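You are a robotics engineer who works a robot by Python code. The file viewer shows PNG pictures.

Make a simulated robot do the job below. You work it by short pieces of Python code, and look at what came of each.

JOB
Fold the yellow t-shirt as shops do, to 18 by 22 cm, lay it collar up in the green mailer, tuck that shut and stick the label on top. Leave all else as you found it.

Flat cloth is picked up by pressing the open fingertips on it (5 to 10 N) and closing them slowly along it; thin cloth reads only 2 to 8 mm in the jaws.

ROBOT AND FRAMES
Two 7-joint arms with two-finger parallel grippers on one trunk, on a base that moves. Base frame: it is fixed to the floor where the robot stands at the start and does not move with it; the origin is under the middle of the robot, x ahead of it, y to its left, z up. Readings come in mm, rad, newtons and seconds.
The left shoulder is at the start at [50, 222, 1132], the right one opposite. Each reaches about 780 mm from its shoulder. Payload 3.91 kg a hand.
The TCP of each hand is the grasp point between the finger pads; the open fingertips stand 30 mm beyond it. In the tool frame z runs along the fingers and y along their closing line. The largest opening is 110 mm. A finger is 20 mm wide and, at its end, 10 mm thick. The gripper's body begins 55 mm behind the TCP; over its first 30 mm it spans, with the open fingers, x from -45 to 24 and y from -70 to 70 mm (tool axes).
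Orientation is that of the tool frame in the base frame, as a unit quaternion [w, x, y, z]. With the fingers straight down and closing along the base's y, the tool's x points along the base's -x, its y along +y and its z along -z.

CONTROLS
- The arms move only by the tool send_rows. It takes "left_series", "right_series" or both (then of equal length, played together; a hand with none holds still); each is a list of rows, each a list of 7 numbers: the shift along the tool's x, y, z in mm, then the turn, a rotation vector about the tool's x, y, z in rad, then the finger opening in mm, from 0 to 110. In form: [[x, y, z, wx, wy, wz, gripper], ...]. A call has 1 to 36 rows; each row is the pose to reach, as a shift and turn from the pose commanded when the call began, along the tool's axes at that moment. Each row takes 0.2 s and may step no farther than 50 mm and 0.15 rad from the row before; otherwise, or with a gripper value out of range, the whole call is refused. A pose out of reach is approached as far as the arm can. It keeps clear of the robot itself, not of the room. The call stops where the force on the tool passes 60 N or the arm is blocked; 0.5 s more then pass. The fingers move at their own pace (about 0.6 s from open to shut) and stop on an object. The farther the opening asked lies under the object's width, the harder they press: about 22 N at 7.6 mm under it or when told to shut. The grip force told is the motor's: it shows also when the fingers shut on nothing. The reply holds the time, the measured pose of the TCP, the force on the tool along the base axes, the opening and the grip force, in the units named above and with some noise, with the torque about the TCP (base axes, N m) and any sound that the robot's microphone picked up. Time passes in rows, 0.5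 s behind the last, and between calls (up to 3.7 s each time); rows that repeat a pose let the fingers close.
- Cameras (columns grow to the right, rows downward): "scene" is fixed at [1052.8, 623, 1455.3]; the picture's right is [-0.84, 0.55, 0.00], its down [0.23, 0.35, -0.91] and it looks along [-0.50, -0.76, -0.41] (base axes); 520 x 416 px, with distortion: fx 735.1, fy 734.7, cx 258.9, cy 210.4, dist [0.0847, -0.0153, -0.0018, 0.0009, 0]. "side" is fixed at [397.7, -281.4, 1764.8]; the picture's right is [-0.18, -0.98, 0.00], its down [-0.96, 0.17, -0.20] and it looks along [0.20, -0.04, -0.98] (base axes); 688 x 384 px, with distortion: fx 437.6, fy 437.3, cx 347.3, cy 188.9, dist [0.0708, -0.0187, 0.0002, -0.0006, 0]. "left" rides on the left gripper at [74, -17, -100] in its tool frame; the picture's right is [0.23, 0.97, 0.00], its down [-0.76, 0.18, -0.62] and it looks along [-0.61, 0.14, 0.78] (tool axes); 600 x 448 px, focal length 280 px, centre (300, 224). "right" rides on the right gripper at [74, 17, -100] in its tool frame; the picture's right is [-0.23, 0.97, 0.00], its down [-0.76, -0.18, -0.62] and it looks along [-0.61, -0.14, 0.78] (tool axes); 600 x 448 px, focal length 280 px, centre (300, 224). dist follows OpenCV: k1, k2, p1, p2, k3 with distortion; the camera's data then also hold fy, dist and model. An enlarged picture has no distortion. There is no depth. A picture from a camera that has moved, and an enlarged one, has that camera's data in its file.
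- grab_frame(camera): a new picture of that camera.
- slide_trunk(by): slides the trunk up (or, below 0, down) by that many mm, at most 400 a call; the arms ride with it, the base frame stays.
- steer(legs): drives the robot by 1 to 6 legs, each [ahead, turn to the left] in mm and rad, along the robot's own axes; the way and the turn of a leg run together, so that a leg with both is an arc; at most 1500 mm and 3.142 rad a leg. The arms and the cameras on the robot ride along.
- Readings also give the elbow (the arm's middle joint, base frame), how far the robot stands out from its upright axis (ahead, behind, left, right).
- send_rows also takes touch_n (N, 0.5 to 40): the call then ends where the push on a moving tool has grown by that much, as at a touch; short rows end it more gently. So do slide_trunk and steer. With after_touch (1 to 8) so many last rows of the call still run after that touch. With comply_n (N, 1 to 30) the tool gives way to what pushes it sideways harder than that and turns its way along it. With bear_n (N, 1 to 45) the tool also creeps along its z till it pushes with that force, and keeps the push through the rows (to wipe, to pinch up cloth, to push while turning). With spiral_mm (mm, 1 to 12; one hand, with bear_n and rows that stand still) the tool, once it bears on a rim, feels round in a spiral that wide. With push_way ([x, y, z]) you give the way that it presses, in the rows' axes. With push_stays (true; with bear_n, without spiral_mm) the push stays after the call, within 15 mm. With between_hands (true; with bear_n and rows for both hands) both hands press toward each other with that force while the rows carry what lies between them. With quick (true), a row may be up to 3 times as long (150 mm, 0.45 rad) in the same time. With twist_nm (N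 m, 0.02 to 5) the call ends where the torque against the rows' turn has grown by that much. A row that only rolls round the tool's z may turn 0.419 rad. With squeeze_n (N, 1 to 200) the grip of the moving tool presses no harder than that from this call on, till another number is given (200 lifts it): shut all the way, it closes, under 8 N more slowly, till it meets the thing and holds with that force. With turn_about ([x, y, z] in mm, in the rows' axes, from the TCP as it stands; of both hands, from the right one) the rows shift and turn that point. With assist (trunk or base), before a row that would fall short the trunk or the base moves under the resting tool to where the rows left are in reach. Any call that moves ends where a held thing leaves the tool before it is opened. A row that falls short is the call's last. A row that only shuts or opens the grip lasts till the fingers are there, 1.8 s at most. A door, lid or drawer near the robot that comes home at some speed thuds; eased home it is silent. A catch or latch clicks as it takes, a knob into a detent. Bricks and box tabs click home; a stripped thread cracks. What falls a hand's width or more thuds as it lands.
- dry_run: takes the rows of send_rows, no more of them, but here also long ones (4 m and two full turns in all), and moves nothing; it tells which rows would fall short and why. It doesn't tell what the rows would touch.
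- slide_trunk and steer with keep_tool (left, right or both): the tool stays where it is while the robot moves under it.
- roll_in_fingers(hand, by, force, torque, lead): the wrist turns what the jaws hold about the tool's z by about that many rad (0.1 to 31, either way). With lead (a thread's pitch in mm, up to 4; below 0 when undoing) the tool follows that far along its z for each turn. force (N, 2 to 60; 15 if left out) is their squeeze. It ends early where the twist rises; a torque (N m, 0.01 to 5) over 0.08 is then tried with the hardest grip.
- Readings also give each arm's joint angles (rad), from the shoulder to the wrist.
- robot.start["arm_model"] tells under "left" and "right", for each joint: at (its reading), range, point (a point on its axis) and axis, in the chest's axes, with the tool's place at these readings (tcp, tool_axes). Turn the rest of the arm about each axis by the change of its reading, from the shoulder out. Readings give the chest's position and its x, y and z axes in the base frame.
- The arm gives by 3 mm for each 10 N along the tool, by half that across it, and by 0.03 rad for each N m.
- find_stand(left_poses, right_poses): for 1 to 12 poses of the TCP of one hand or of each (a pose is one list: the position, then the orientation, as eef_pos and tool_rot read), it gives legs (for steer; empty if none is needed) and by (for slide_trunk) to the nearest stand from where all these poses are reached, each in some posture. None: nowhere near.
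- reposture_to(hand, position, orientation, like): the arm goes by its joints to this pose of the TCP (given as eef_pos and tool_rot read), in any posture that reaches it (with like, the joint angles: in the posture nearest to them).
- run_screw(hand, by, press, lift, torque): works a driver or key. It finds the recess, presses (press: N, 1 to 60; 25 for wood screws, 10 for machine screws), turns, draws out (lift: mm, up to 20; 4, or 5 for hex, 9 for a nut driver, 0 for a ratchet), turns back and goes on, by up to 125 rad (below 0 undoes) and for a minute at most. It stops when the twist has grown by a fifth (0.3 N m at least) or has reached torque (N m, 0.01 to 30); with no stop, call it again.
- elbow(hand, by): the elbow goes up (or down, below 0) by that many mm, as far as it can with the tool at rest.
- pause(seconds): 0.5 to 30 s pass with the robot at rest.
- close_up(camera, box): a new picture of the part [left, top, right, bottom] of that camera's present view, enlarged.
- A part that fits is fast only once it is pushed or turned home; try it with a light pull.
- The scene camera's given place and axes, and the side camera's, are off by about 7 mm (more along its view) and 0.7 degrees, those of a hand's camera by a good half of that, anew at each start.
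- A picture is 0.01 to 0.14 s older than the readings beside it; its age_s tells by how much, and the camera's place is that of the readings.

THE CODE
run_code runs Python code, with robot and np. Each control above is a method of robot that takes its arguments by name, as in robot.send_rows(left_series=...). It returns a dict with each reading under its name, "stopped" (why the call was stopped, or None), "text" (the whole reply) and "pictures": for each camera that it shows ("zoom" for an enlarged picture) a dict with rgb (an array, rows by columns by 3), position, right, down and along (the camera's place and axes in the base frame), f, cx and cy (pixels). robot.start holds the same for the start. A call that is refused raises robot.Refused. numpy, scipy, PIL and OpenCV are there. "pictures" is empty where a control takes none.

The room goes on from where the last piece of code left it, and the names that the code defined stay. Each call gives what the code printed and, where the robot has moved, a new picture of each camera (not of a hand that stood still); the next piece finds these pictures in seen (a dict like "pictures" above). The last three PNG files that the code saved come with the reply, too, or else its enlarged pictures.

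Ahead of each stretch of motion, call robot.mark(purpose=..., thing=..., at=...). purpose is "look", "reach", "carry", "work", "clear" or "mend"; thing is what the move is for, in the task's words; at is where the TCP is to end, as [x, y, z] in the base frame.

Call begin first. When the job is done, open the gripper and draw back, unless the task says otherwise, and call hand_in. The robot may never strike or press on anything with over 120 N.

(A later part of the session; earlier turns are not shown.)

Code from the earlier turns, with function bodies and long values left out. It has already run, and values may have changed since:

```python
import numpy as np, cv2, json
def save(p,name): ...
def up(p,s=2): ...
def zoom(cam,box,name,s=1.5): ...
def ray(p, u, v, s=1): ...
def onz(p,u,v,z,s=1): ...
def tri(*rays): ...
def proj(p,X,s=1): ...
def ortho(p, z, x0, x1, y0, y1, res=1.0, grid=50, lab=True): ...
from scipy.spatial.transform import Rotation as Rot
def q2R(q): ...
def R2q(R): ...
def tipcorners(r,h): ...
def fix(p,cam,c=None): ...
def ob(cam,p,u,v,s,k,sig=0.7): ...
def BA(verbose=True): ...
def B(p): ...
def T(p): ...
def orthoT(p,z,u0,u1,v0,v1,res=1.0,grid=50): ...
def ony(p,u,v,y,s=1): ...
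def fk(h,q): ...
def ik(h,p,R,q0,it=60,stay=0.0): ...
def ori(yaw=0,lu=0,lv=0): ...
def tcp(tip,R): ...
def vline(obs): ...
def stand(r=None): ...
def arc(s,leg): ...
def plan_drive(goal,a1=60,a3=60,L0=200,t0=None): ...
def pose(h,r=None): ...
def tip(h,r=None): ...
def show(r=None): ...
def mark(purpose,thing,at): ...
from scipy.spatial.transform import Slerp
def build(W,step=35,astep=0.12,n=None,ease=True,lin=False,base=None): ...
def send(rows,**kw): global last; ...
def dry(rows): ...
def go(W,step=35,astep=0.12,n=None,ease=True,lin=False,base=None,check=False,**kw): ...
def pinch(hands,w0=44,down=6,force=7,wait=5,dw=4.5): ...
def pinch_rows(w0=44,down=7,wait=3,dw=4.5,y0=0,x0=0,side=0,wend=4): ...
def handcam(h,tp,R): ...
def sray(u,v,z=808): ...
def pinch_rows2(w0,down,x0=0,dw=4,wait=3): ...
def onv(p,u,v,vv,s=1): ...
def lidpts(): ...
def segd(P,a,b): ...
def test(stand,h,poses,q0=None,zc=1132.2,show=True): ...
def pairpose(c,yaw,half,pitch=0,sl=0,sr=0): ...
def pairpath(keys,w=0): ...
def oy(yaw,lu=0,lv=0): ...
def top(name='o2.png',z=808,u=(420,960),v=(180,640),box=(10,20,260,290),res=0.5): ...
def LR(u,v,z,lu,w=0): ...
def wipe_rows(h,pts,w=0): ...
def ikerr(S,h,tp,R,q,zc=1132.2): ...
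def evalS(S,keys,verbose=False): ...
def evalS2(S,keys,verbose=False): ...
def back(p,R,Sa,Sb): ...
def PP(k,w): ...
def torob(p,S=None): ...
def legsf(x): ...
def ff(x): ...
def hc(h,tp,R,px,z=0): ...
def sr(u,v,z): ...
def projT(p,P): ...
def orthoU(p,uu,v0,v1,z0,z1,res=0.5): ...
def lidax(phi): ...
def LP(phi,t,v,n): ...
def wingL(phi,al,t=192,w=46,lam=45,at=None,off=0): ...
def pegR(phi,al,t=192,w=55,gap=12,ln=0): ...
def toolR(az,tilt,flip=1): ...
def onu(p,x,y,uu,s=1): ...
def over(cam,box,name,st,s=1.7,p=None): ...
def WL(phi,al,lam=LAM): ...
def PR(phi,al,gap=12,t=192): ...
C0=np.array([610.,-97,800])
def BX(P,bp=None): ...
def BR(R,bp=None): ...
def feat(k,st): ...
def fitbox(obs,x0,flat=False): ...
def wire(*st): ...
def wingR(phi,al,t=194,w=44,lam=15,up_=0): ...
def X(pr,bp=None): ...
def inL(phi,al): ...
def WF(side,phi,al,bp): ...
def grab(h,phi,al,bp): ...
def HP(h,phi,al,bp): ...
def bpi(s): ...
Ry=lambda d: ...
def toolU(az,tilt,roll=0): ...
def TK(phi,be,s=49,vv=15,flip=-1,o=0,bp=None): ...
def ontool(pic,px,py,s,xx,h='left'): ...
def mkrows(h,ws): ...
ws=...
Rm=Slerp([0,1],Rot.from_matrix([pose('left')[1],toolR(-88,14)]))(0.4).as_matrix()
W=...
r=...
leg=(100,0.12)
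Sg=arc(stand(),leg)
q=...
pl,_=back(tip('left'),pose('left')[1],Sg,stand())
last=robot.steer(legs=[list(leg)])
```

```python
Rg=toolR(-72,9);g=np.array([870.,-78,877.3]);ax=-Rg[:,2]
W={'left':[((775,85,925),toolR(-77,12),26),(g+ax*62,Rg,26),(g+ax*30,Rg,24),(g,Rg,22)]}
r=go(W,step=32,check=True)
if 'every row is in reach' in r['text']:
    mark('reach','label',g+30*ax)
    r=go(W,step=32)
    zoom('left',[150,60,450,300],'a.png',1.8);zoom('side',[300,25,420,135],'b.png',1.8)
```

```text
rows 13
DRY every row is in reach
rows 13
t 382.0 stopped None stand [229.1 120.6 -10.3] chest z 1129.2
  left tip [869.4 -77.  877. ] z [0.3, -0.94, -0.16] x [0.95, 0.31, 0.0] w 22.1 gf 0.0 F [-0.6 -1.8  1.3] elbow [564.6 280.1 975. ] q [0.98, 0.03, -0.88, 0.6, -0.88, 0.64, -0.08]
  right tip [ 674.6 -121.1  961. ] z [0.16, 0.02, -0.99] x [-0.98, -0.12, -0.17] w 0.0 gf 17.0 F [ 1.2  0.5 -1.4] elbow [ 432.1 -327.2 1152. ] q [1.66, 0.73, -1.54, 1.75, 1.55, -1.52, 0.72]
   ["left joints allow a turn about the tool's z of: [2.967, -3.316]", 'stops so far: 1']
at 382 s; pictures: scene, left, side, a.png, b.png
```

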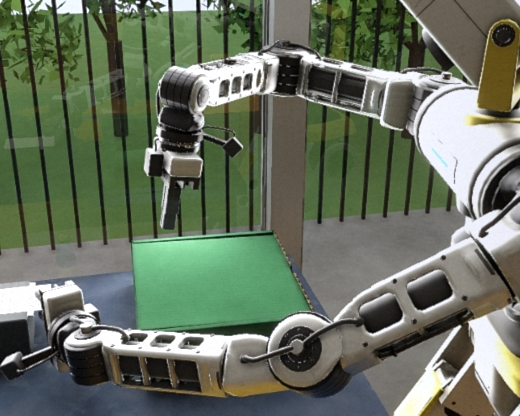

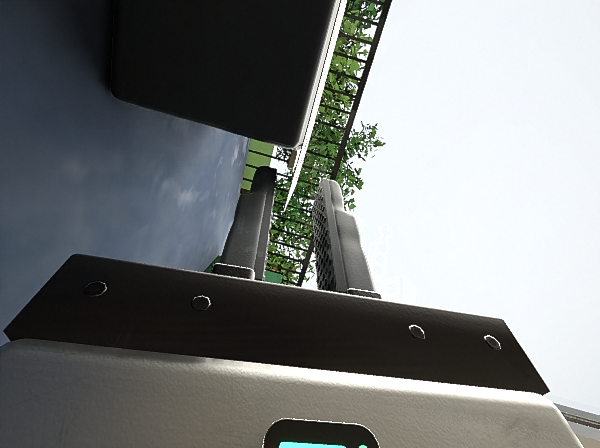

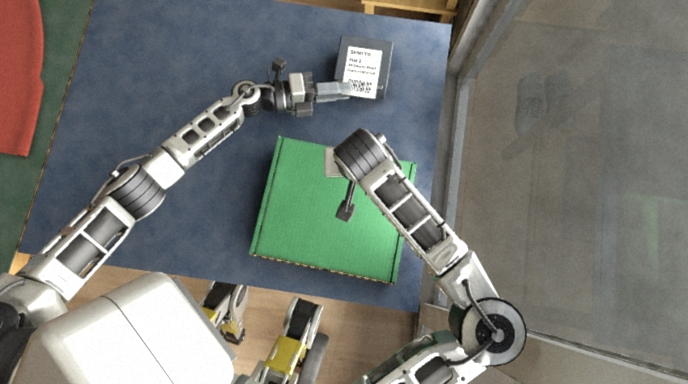

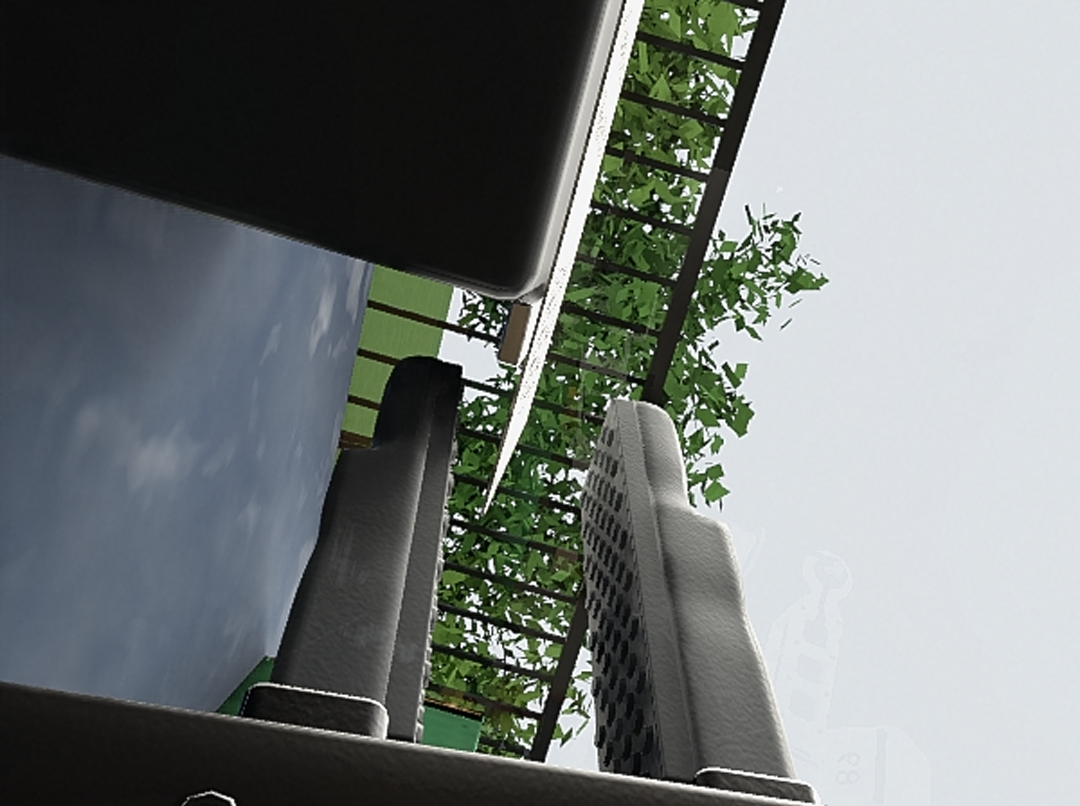

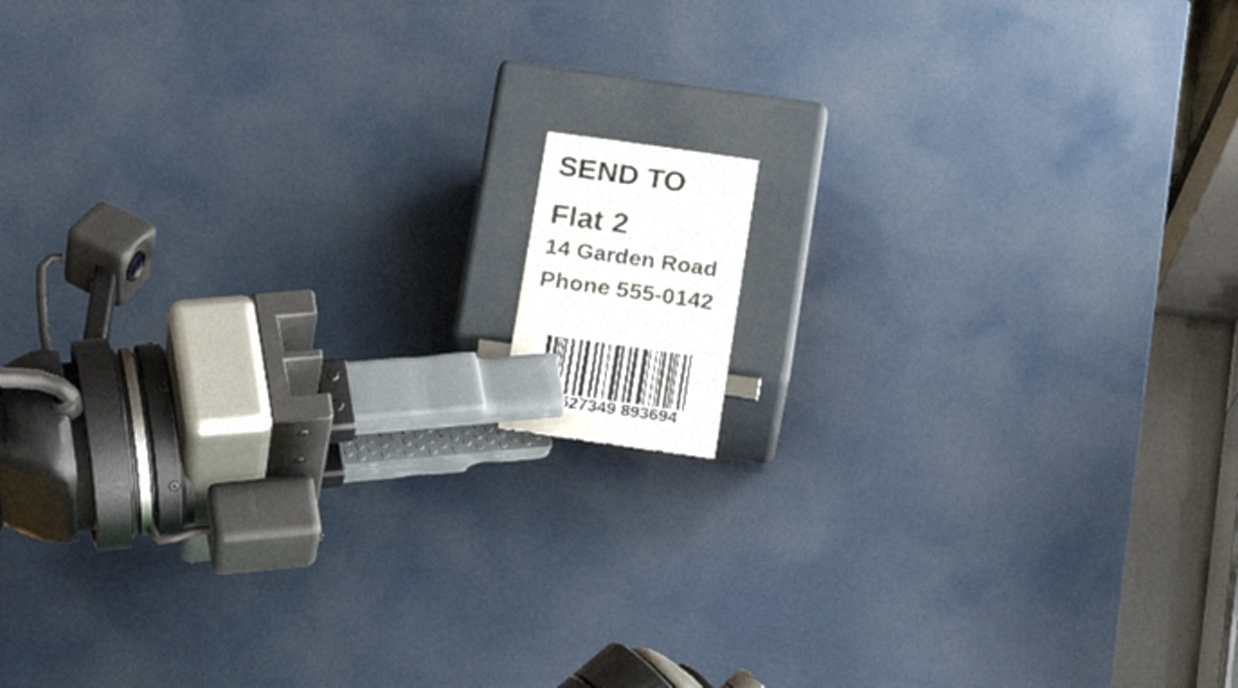

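```python
mark('work','label (peel it off the dispenser)',g+30*ax+[0,0,18])
r=send({'left_series':[[0,0,0,0,0,0,0]]})
tl,Rl=tip('left'),pose('left')[1]
r=go({'left':[(tl+[-1,0,18],Rl,0)]},n=4)
print(r['text'][:300])
zoom('left',[150,0,450,300],'a.png',1.8);zoom('side',[300,25,420,135],'b.png',1.8);zoom('scene',[0,240,130,360],'c.png',1.8)
```

```text
t 382.5 stopped None stand [229.  120.5 -10.3] chest z 1129.2
  left tip [869.1 -77.8 877.8] z [0.3, -0.94, -0.16] x [0.95, 0.31, 0.0] w 0.0 gf 21.2 F [-1.1 -1.8 -1.1] elbow [564.6 280.1 975. ] q [0.98, 0.03, -0.89, 0.6, -0.88, 0.64, -0.07]
  right tip [ 674.5 -121.3  961. ] z [0.16, 0.02, -0.99] x [-0.98, -0.12, -0.17] w 0.0 gf 17.1 F [ 1.3  0.6 -1.3] elbow [ 432.1 -327.2 1152. ] q [1.66, 0.73, -1.54, 1.75, 1.55, -1.52, 0.72]
   ["left joints allow a turn about the tool's z of: [2.967, -3.316]", 'stops so far: 1']
rows 4
t 383.6 stopped None stand [229.  120.5 -10.3] chest z 1129.2
  left tip [867.7 -77.7 894.9] z [0.3, -0.94, -0.16] x [0.95, 0.31, 0.0] w 0.0 gf 20.9 F [-0.6 -1.4  0.5] elbow [567.6 292.7 976. ] q [0.99, 0.08, -0.93, 0.7, -0.9, 0.59, 0.02]
  right tip [ 674.5 -121.2  961. ] z [0.16, 0.02, -0.99] x [-0.98, -0.12, -0.17] w 0.0 gf 17.6 F [ 1.4  0.6 -1.3] elbow [ 432.1 -327.2 1152. ] q [1.66, 0.73, -1.54, 1.75, 1.55, -1.52, 0.72]
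   ["left joints allow a turn about the tool's z of: [3.142, -3.491]", 'stops so far: 1']
clock: 383.6
left_eef_pos: [795.7, -326.4, 899.6]
left_tool_rot: [0.649, 0.76, -0.008, -0.005]
left_wrist_force: [-1.0, -1.1, 0.5]
left_moment: [-0.06, -0.09, -0.27]
left_grip_width: 0.0
left_grip_force: 20.9
left_joint angles: [0.993, 0.075, -0.932, 0.702, -0.904, 0.593, 0.024]
left_elbow: [632.0,
at 384 s; pictures: scene, left, side, a.png, b.png, c.png
```

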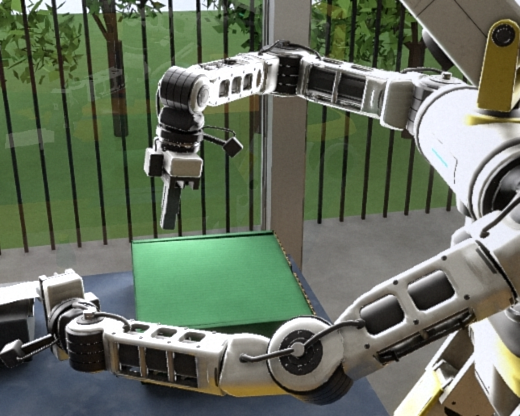

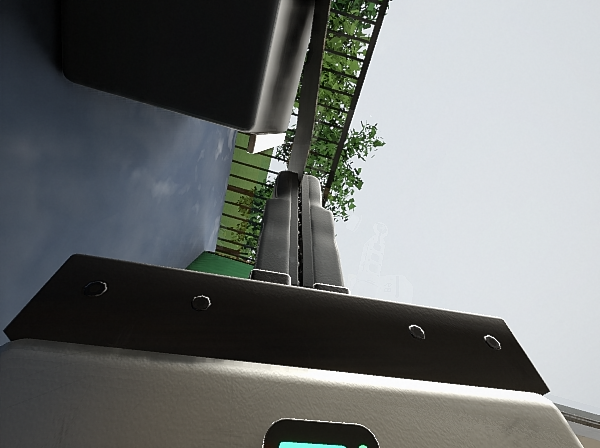

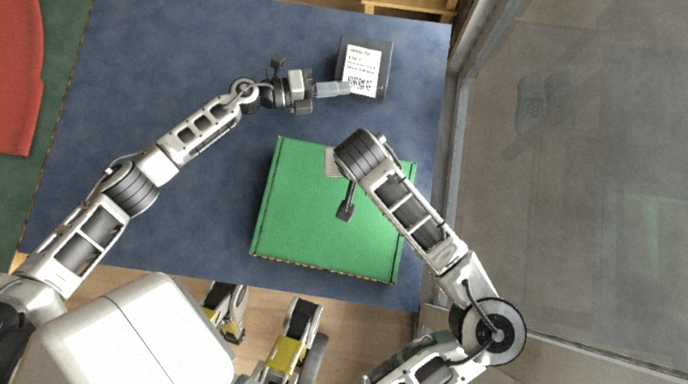

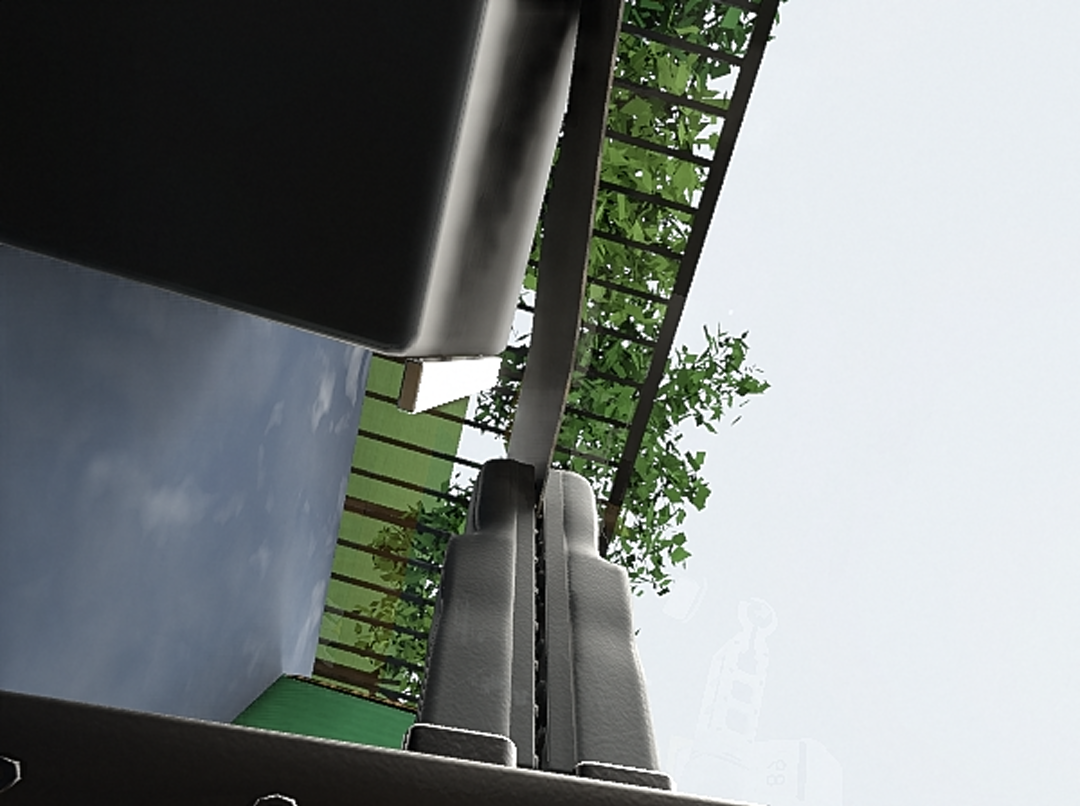

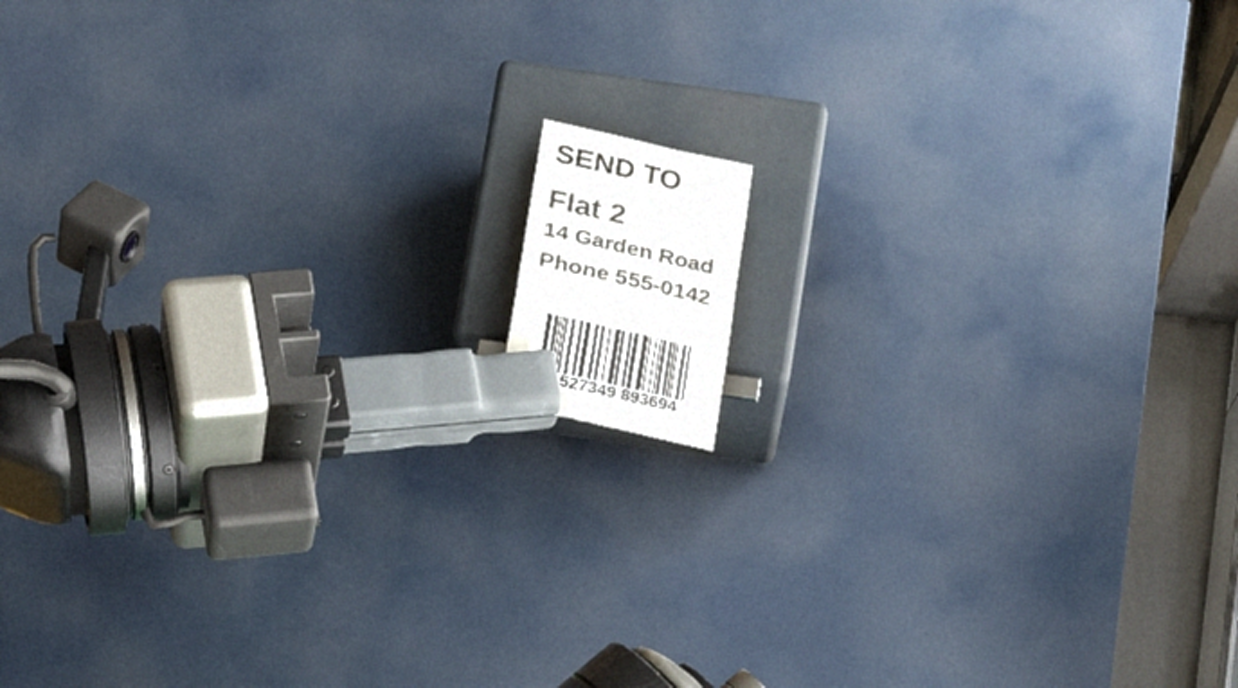

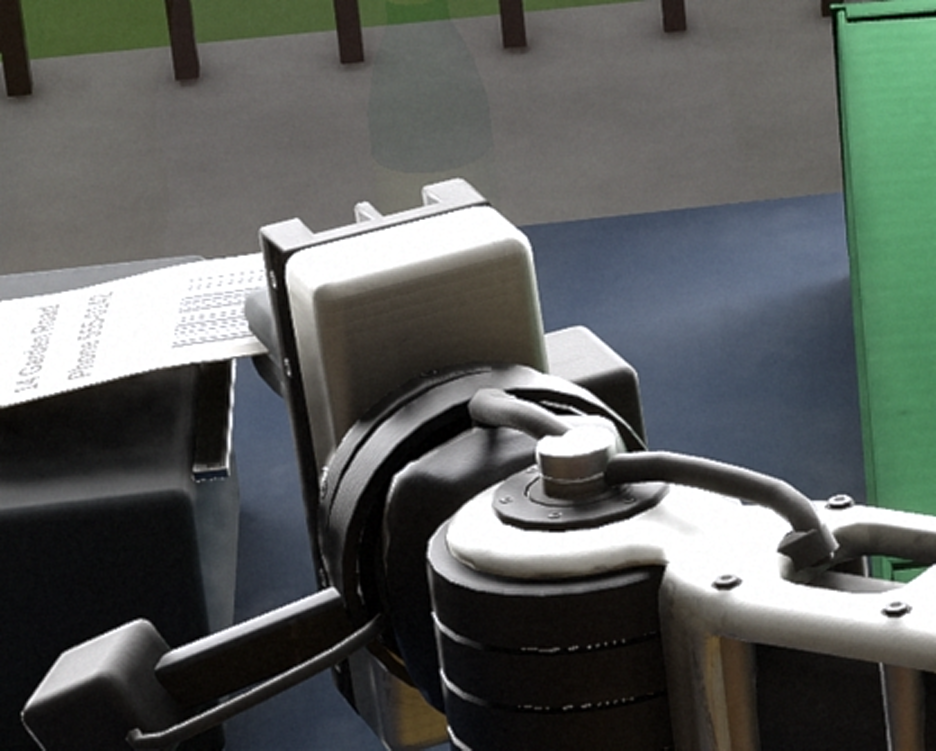

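```python
z1=fix(robot.close_up(camera='side',box=[230,125,440,295])['pictures']['zoom'],'side');ST=np.array([91,90,90,90]);over('side',None,'a.png',ST,2,p=z1)
```

```text
at 384 s; pictures: a.png
```

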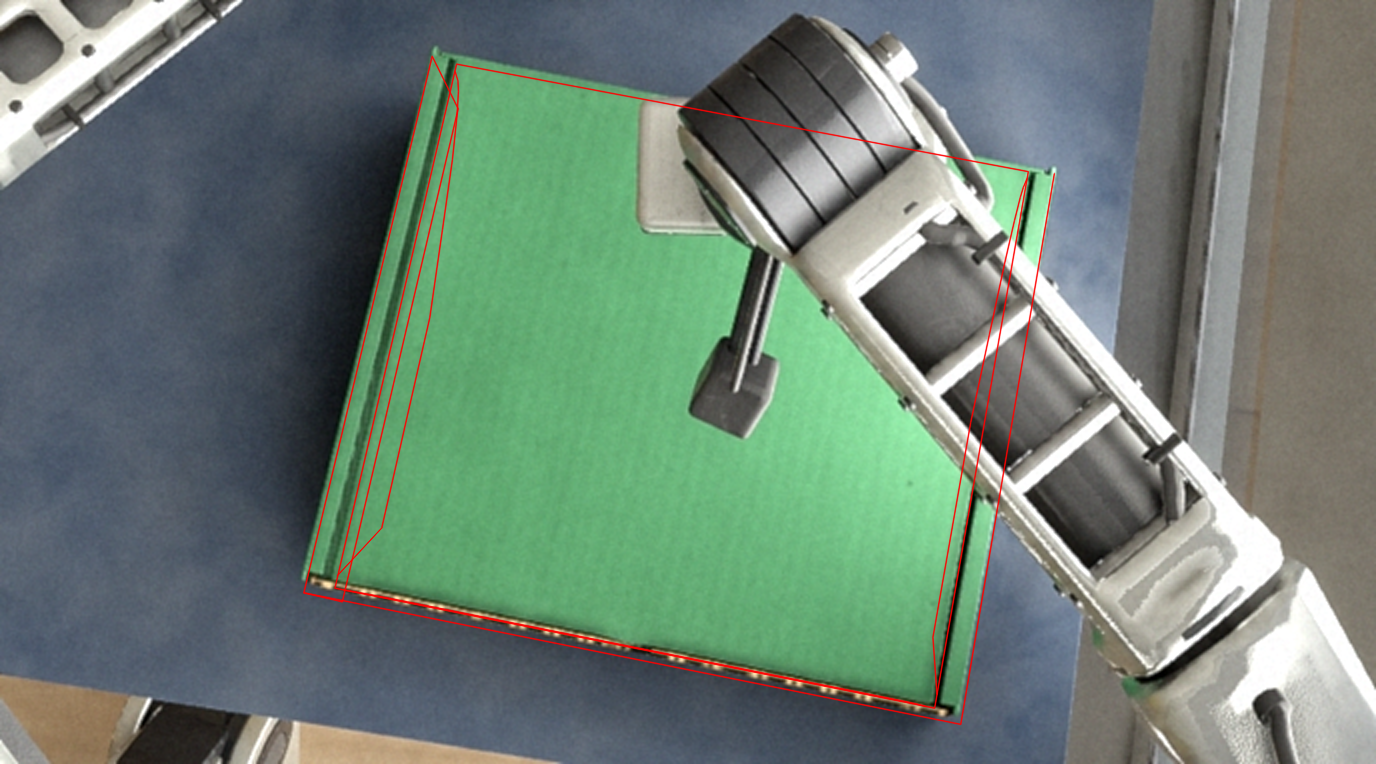

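```python
c=[T(onz(z1,*p,885,2)).round(1) for p in[(434,47),(302,580),(960,718),(1056,168)]];print(c)
BP=np.array([-4.5,12.0,0,0,0,-3.3]);print([BX(p).round(1) for p in[(738,52,885),(482,52,885),(482,-246,885),(738,-246,885)]])
def LB(u,v,z,pitch,tilt=0):
    """left tip pose in box frame: label long axis along box u, far end pitched down"""
    return X((np.array([u,v,z],float),Rot.from_euler('y',pitch,degrees=True).as_matrix()@toolR(-72,tilt)))
for k in [(565,-6,900,10)]:
    t_,R_=LB(*k);print(t_.round(1))
    for nm,o in [('rail near low',(-24,-64,-85)),('rail near low2',(-24,64,-85)),('small box',(-45,20,-85)),('small box',(-45,-20,-85))]:
        P=t_+R_@np.array(o,float);print(nm,(BR(np.eye(3)).T@(P-C0-BP[:3])+C0).round(1))
W={'left':[((852,-58,930),toolR(-72,6),0),((785,-5,952),toolR(-73,3),0),(*LB(660,0,950,0,1),0),(*LB(570,-5,935,2),0)]}
r=go(W,step=30,check=True)
if 'every row is in reach' in r['text']:
    g=LB(565,-6,900,10);mark('carry','label',g[0]-30*g[1][:,2])
    r=go(W,step=30)
    zoom('left',[150,0,450,300],'a.png',1.8);z1=zoom('side',[200,125,440,295],'b.png',1.8);zoom('scene',[120,200,350,390],'c.png',1.8)
```

```text
[array([741. ,  56.8, 885. ]), array([486.1,  70.8, 885. ]), array([ 469.3, -228.1,  885. ]), array([ 724.9, -241.3,  885. ])]
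[array([741.9,  56.4, 885. ]), array([486.3,  71.1, 885. ]), array([ 469.1, -226.4,  885. ]), array([ 724.7, -241.1,  885. ])]
[565.8   8.4 900. ]
rail near low [505.5  67.4 845.5]
rail near low2 [527.8  67.4 971.6]
small box [500.5  60.9 931.7]
small box [493.5  60.9 892.3]
rows 14
DRY every row is in reach
rows 14
t 386.8 stopped None stand [229.1 120.6 -10.3] chest z 1129.2
  left tip [571.3   9.4 935.9] z [0.26, -0.97, -0.01] x [0.97, 0.26, -0.03] w 0.0 gf 21.9 F [-0.  -1.4  0.5] elbow [497.8 507.7 972. ] q [0.75, 0.83, -1.46, 2.21, -0.98, -0.26, 0.28]
  right tip [ 674.5 -121.2  961. ] z [0.16, 0.02, -0.99] x [-0.98, -0.12, -0.17] w 0.0 gf 17.2 F [ 1.4  0.6 -1.4] elbow [ 432.1 -327.2 1152. ] q [1.66, 0.73, -1.54, 1.75, 1.55, -1.52, 0.72]
   ["left joints allow a turn about the tool's z of: [3.84, -5.411]", 'stops so far: 1']
at 387 s; pictures: scene, left, side, a.png, b.png, c.png
```

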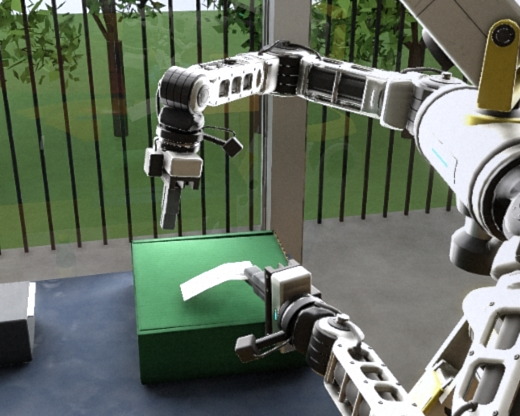

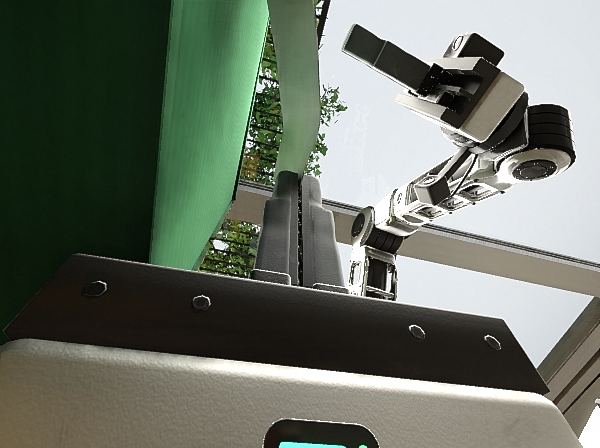

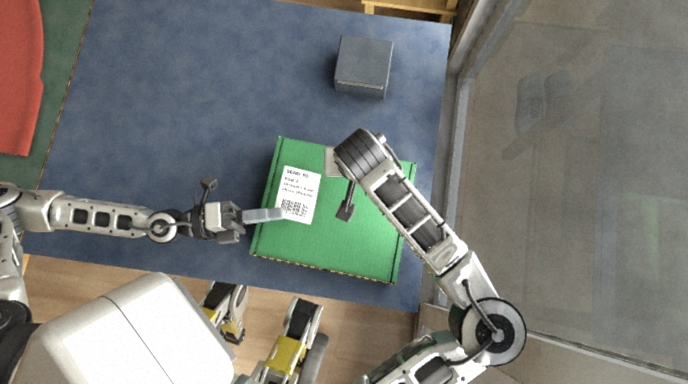

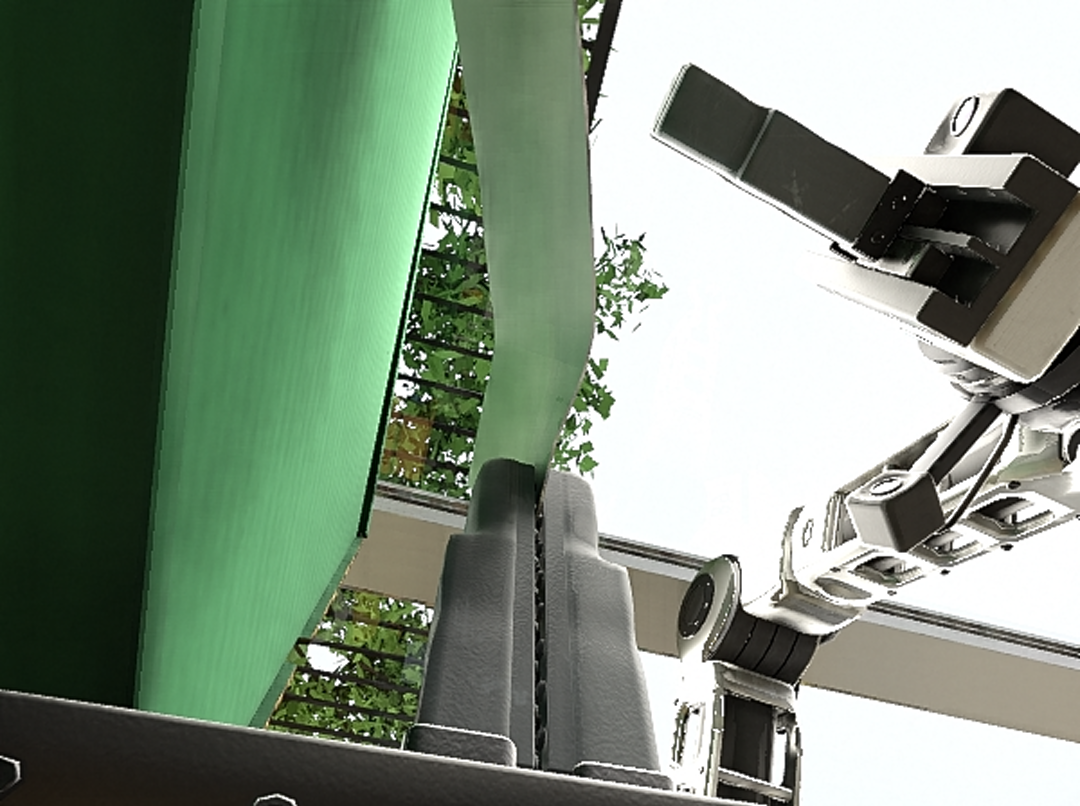

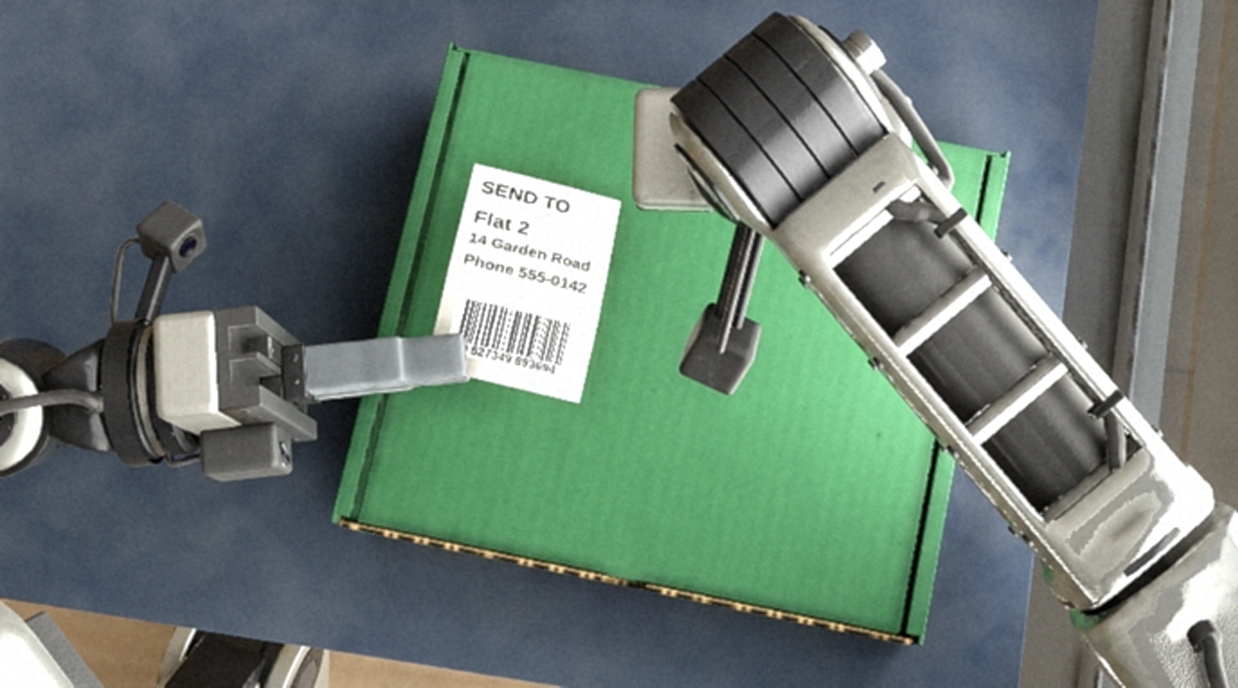

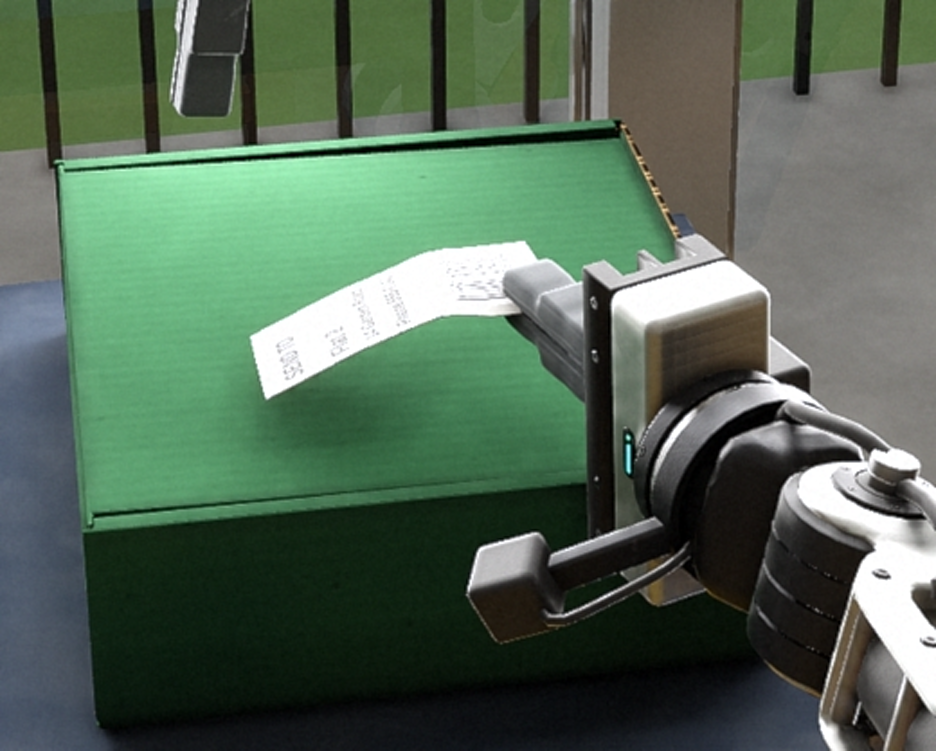

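```python
za=fix(robot.close_up(camera='side',box=[260,155,340,235])['pictures']['zoom'],'side');save(up(za,1.8),'a.png')
zb=fix(robot.close_up(camera='scene',box=[170,245,280,315])['pictures']['zoom'],'scene');save(up(zb,2),'b.png')
```

```text
at 387 s; pictures: a.png, b.png
```

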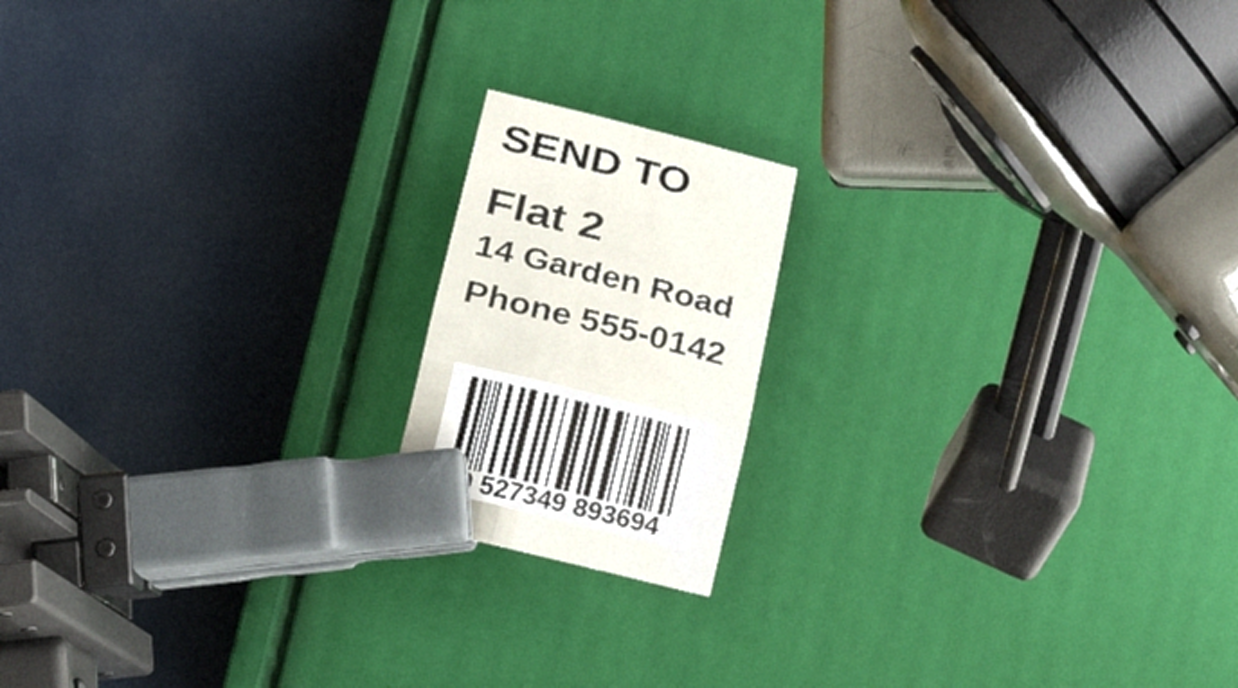

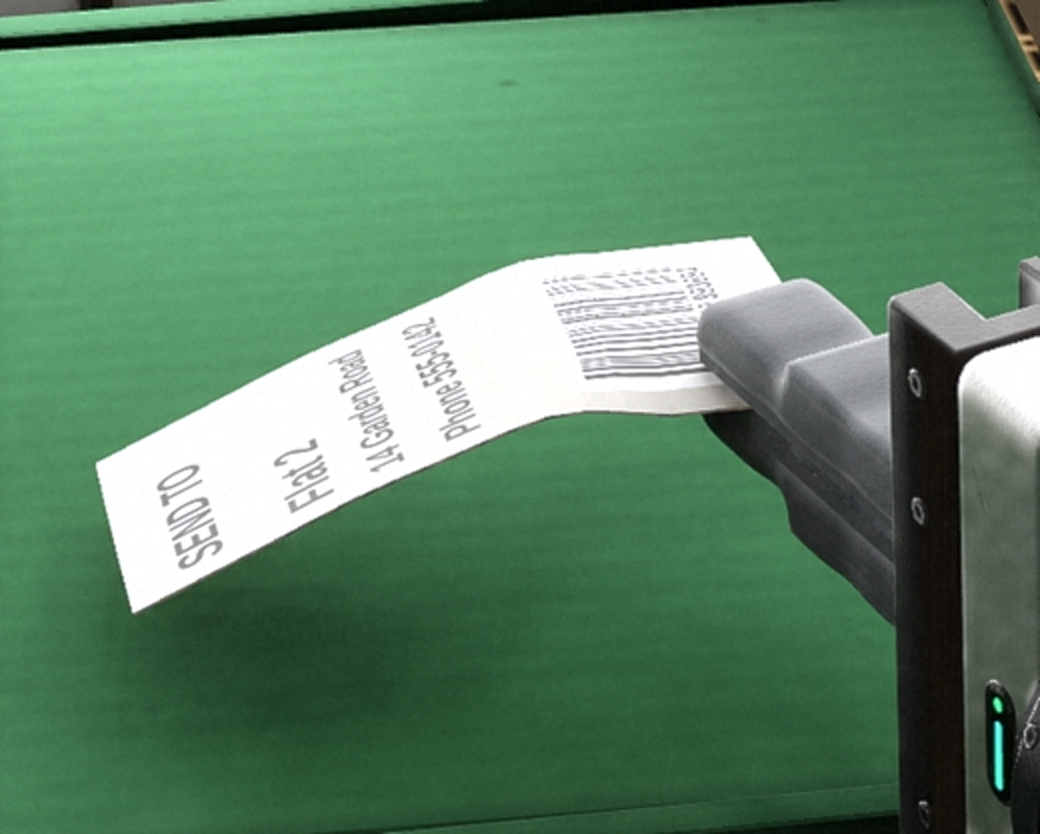

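```python
def inbox(P): return (BR(np.eye(3)).T@(np.array(P)-C0-BP[:3])+C0)
for nm,a,b in [('far left',(488,89),(134,613)),('far right',(797,168),(97,464)),('near right',(710,597),(751,236))]:
    Xp,e=tri(ray(za,*a,1.8),ray(zb,*b,2));print(nm,inbox(T(Xp)).round(1),e)
print('tip',inbox(tip('left')).round(1))
```

```text
far left [669.5  18.7 912.8] [0.3, 0.3]
far right [669.1 -55.4 897.1] [0.3, 0.3]
near right [561.  -60.8 925.8] [0.3, 0.3]
tip [570.4  -4.7 935.9]
at 387 s; pictures: none, as the robot has not moved
```

```python
RP=lambda u,v,z,lu=0:X((np.array([u,v,z],float),ori(0,lu,0)))
W={'left':[(*LB(567,-11,924,3),0),(*LB(565.5,-11,911,3),0),(*LB(564,-10.5,901,4),0)],
   'right':[(*RP(668,-85,950,-6),20),(*RP(655,-40,928,-2),36),(*RP(652,-27,903,0),40)]}
r=go(W,step=16,check=True)
if 'every row is in reach' in r['text']:
    g=LB(564,-10.5,901,4);mark('carry','label',g[0]-30*g[1][:,2])
    r=go(W,step=16)
    zoom('left',[150,0,450,300],'a.png',1.8);zoom('right',[100,0,500,260],'b.png',1.8);zoom('scene',[150,235,300,340],'c.png',2)
```

```text
rows 10
DRY every row is in reach
rows 10
t 389.3 stopped None stand [229.1 120.6 -10.3] chest z 1129.1
  left tip [564.2   3.7 901.6] z [0.25, -0.97, -0.02] x [0.96, 0.26, -0.07] w 0.0 gf 21.1 F [-0.9 -0.8  0.8] elbow [478.9 501.2 946. ] q [0.61, 0.78, -1.4, 2.14, -1.15, -0.21, 0.38]
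  right tip [651.3 -17.  902.8] z [0.01, 0.0, -1.0] x [-1.0, 0.06, -0.01] w 39.1 gf 0.0 F [ 0.6 -0.9  0.3] elbow [ 490.8 -258.3 1127. ] q [1.56, 0.43, -1.58, 1.66, 1.56, -1.55, 1.12]
   ["left joints allow a turn about the tool's z of: [4.014, -5.585]", "right joints allow a turn about the tool's z of: [1.92, -4.014]", 'stops so far: 1']
at 389 s; pictures: scene, right, left, side, a.png, b.png, c.png
```

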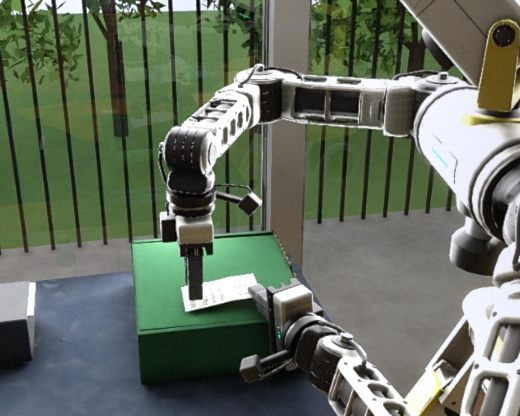

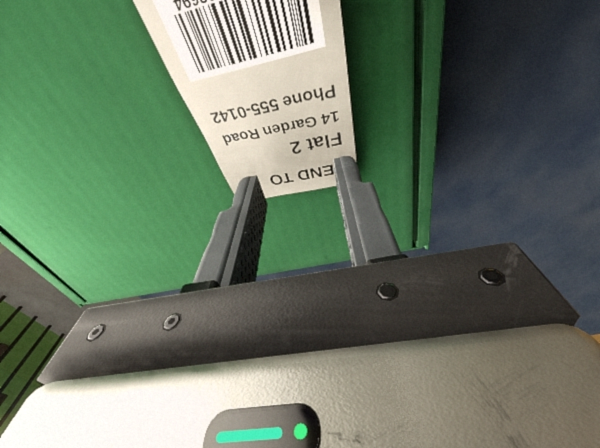

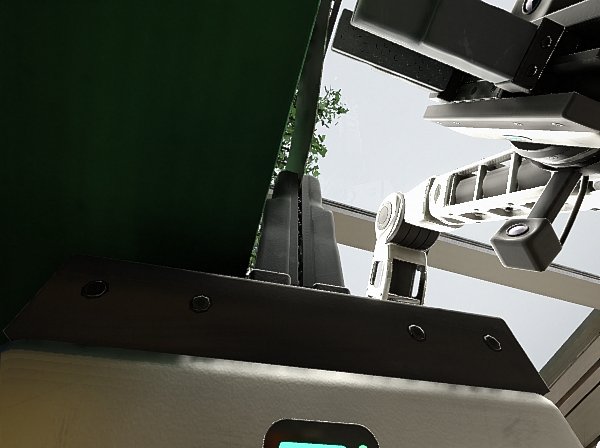

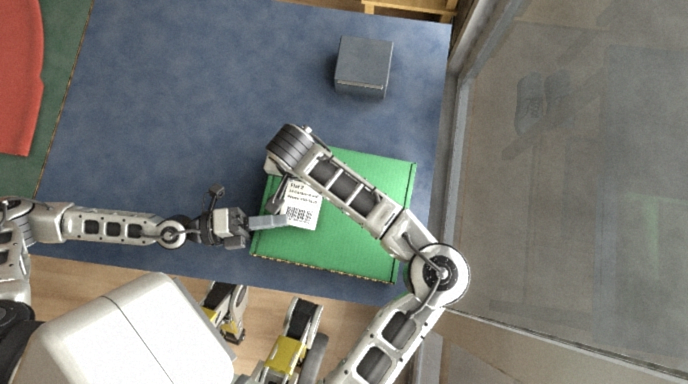

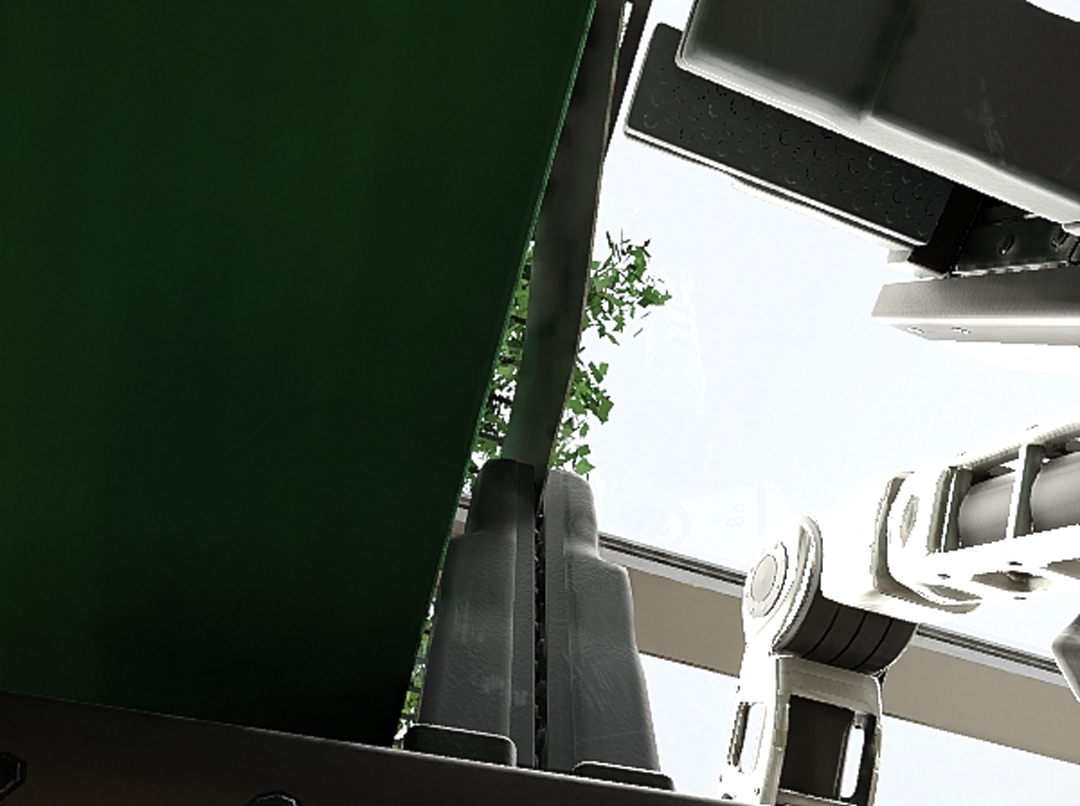

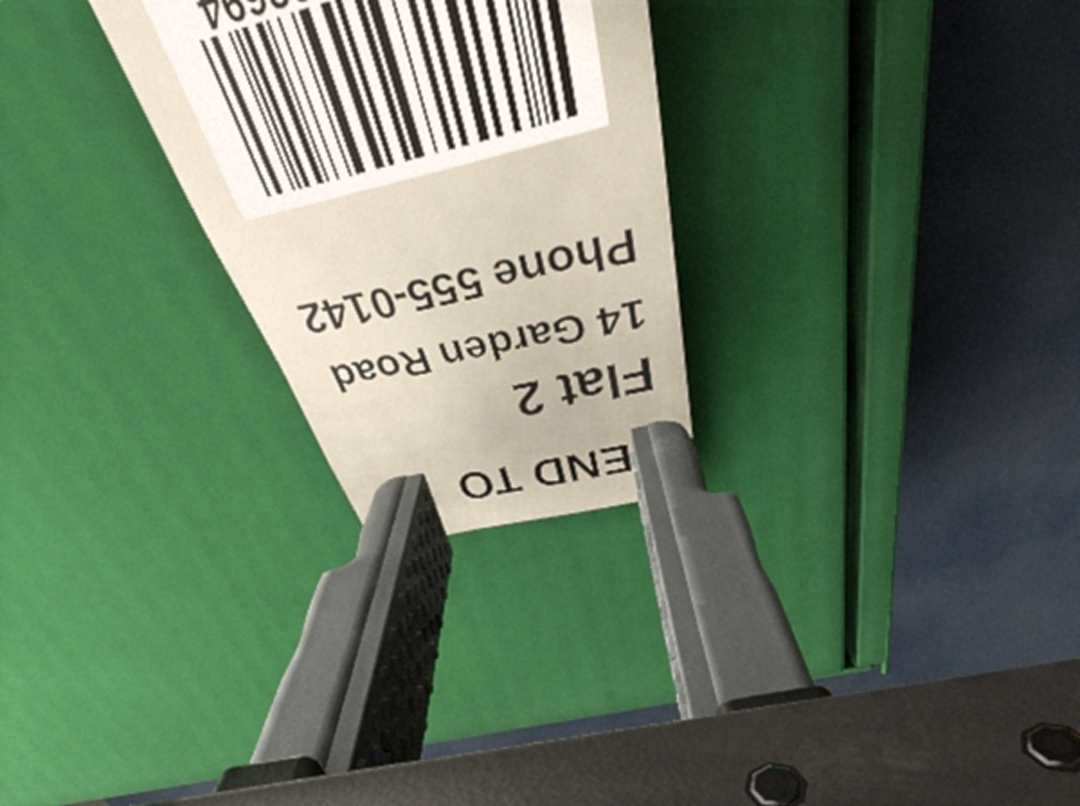

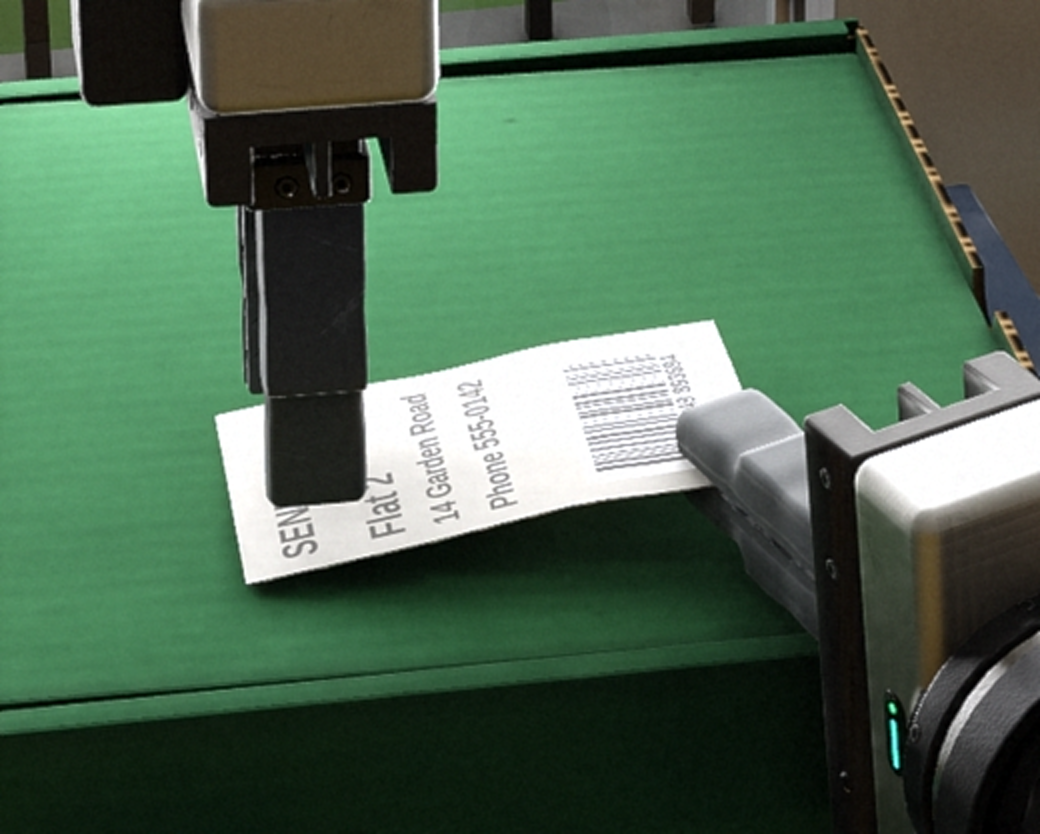

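```python
g=RP(653,-27,885);mark('work','label (press it on)',g[0]+[0,0,30])
rows,pw=wipe_rows('right',[(1,0,-6),(1.5,0,-12),(1.5,0,-15),(1.5,0,-16),(1.5,0,-16),(1.5,0,-16)],w=40)
r=send({'right_series':rows},bear_n=8,push_way=pw,push_stays=True)
zoom('right',[100,0,500,260],'b.png',1.8);zoom('scene',[150,235,300,340],'c.png',2)
```

```text
t 390.7 stopped None stand [229.1 120.6 -10.3] chest z 1129.1
  left tip [564.4   4.  901.3] z [0.25, -0.97, -0.02] x [0.96, 0.26, -0.07] w 0.0 gf 20.8 F [ 2.1 -1.7  0.7] elbow [478.9 501.2 946. ] q [0.61, 0.78, -1.4, 2.14, -1.14, -0.21, 0.38]
  right tip [653.1 -17.3 885.3] z [0.01, -0.0, -1.0] x [-1.0, 0.06, -0.01] w 39.1 gf 0.1 F [-0.9 -0.2  7.5] elbow [ 491.4 -257.  1117. ] q [1.53, 0.42, -1.6, 1.65, 1.52, -1.53, 1.11]
   ["right joints allow a turn about the tool's z of: [1.92, -4.014]", 'stops so far: 1']
at 391 s; pictures: scene, right, side, b.png, c.png
```

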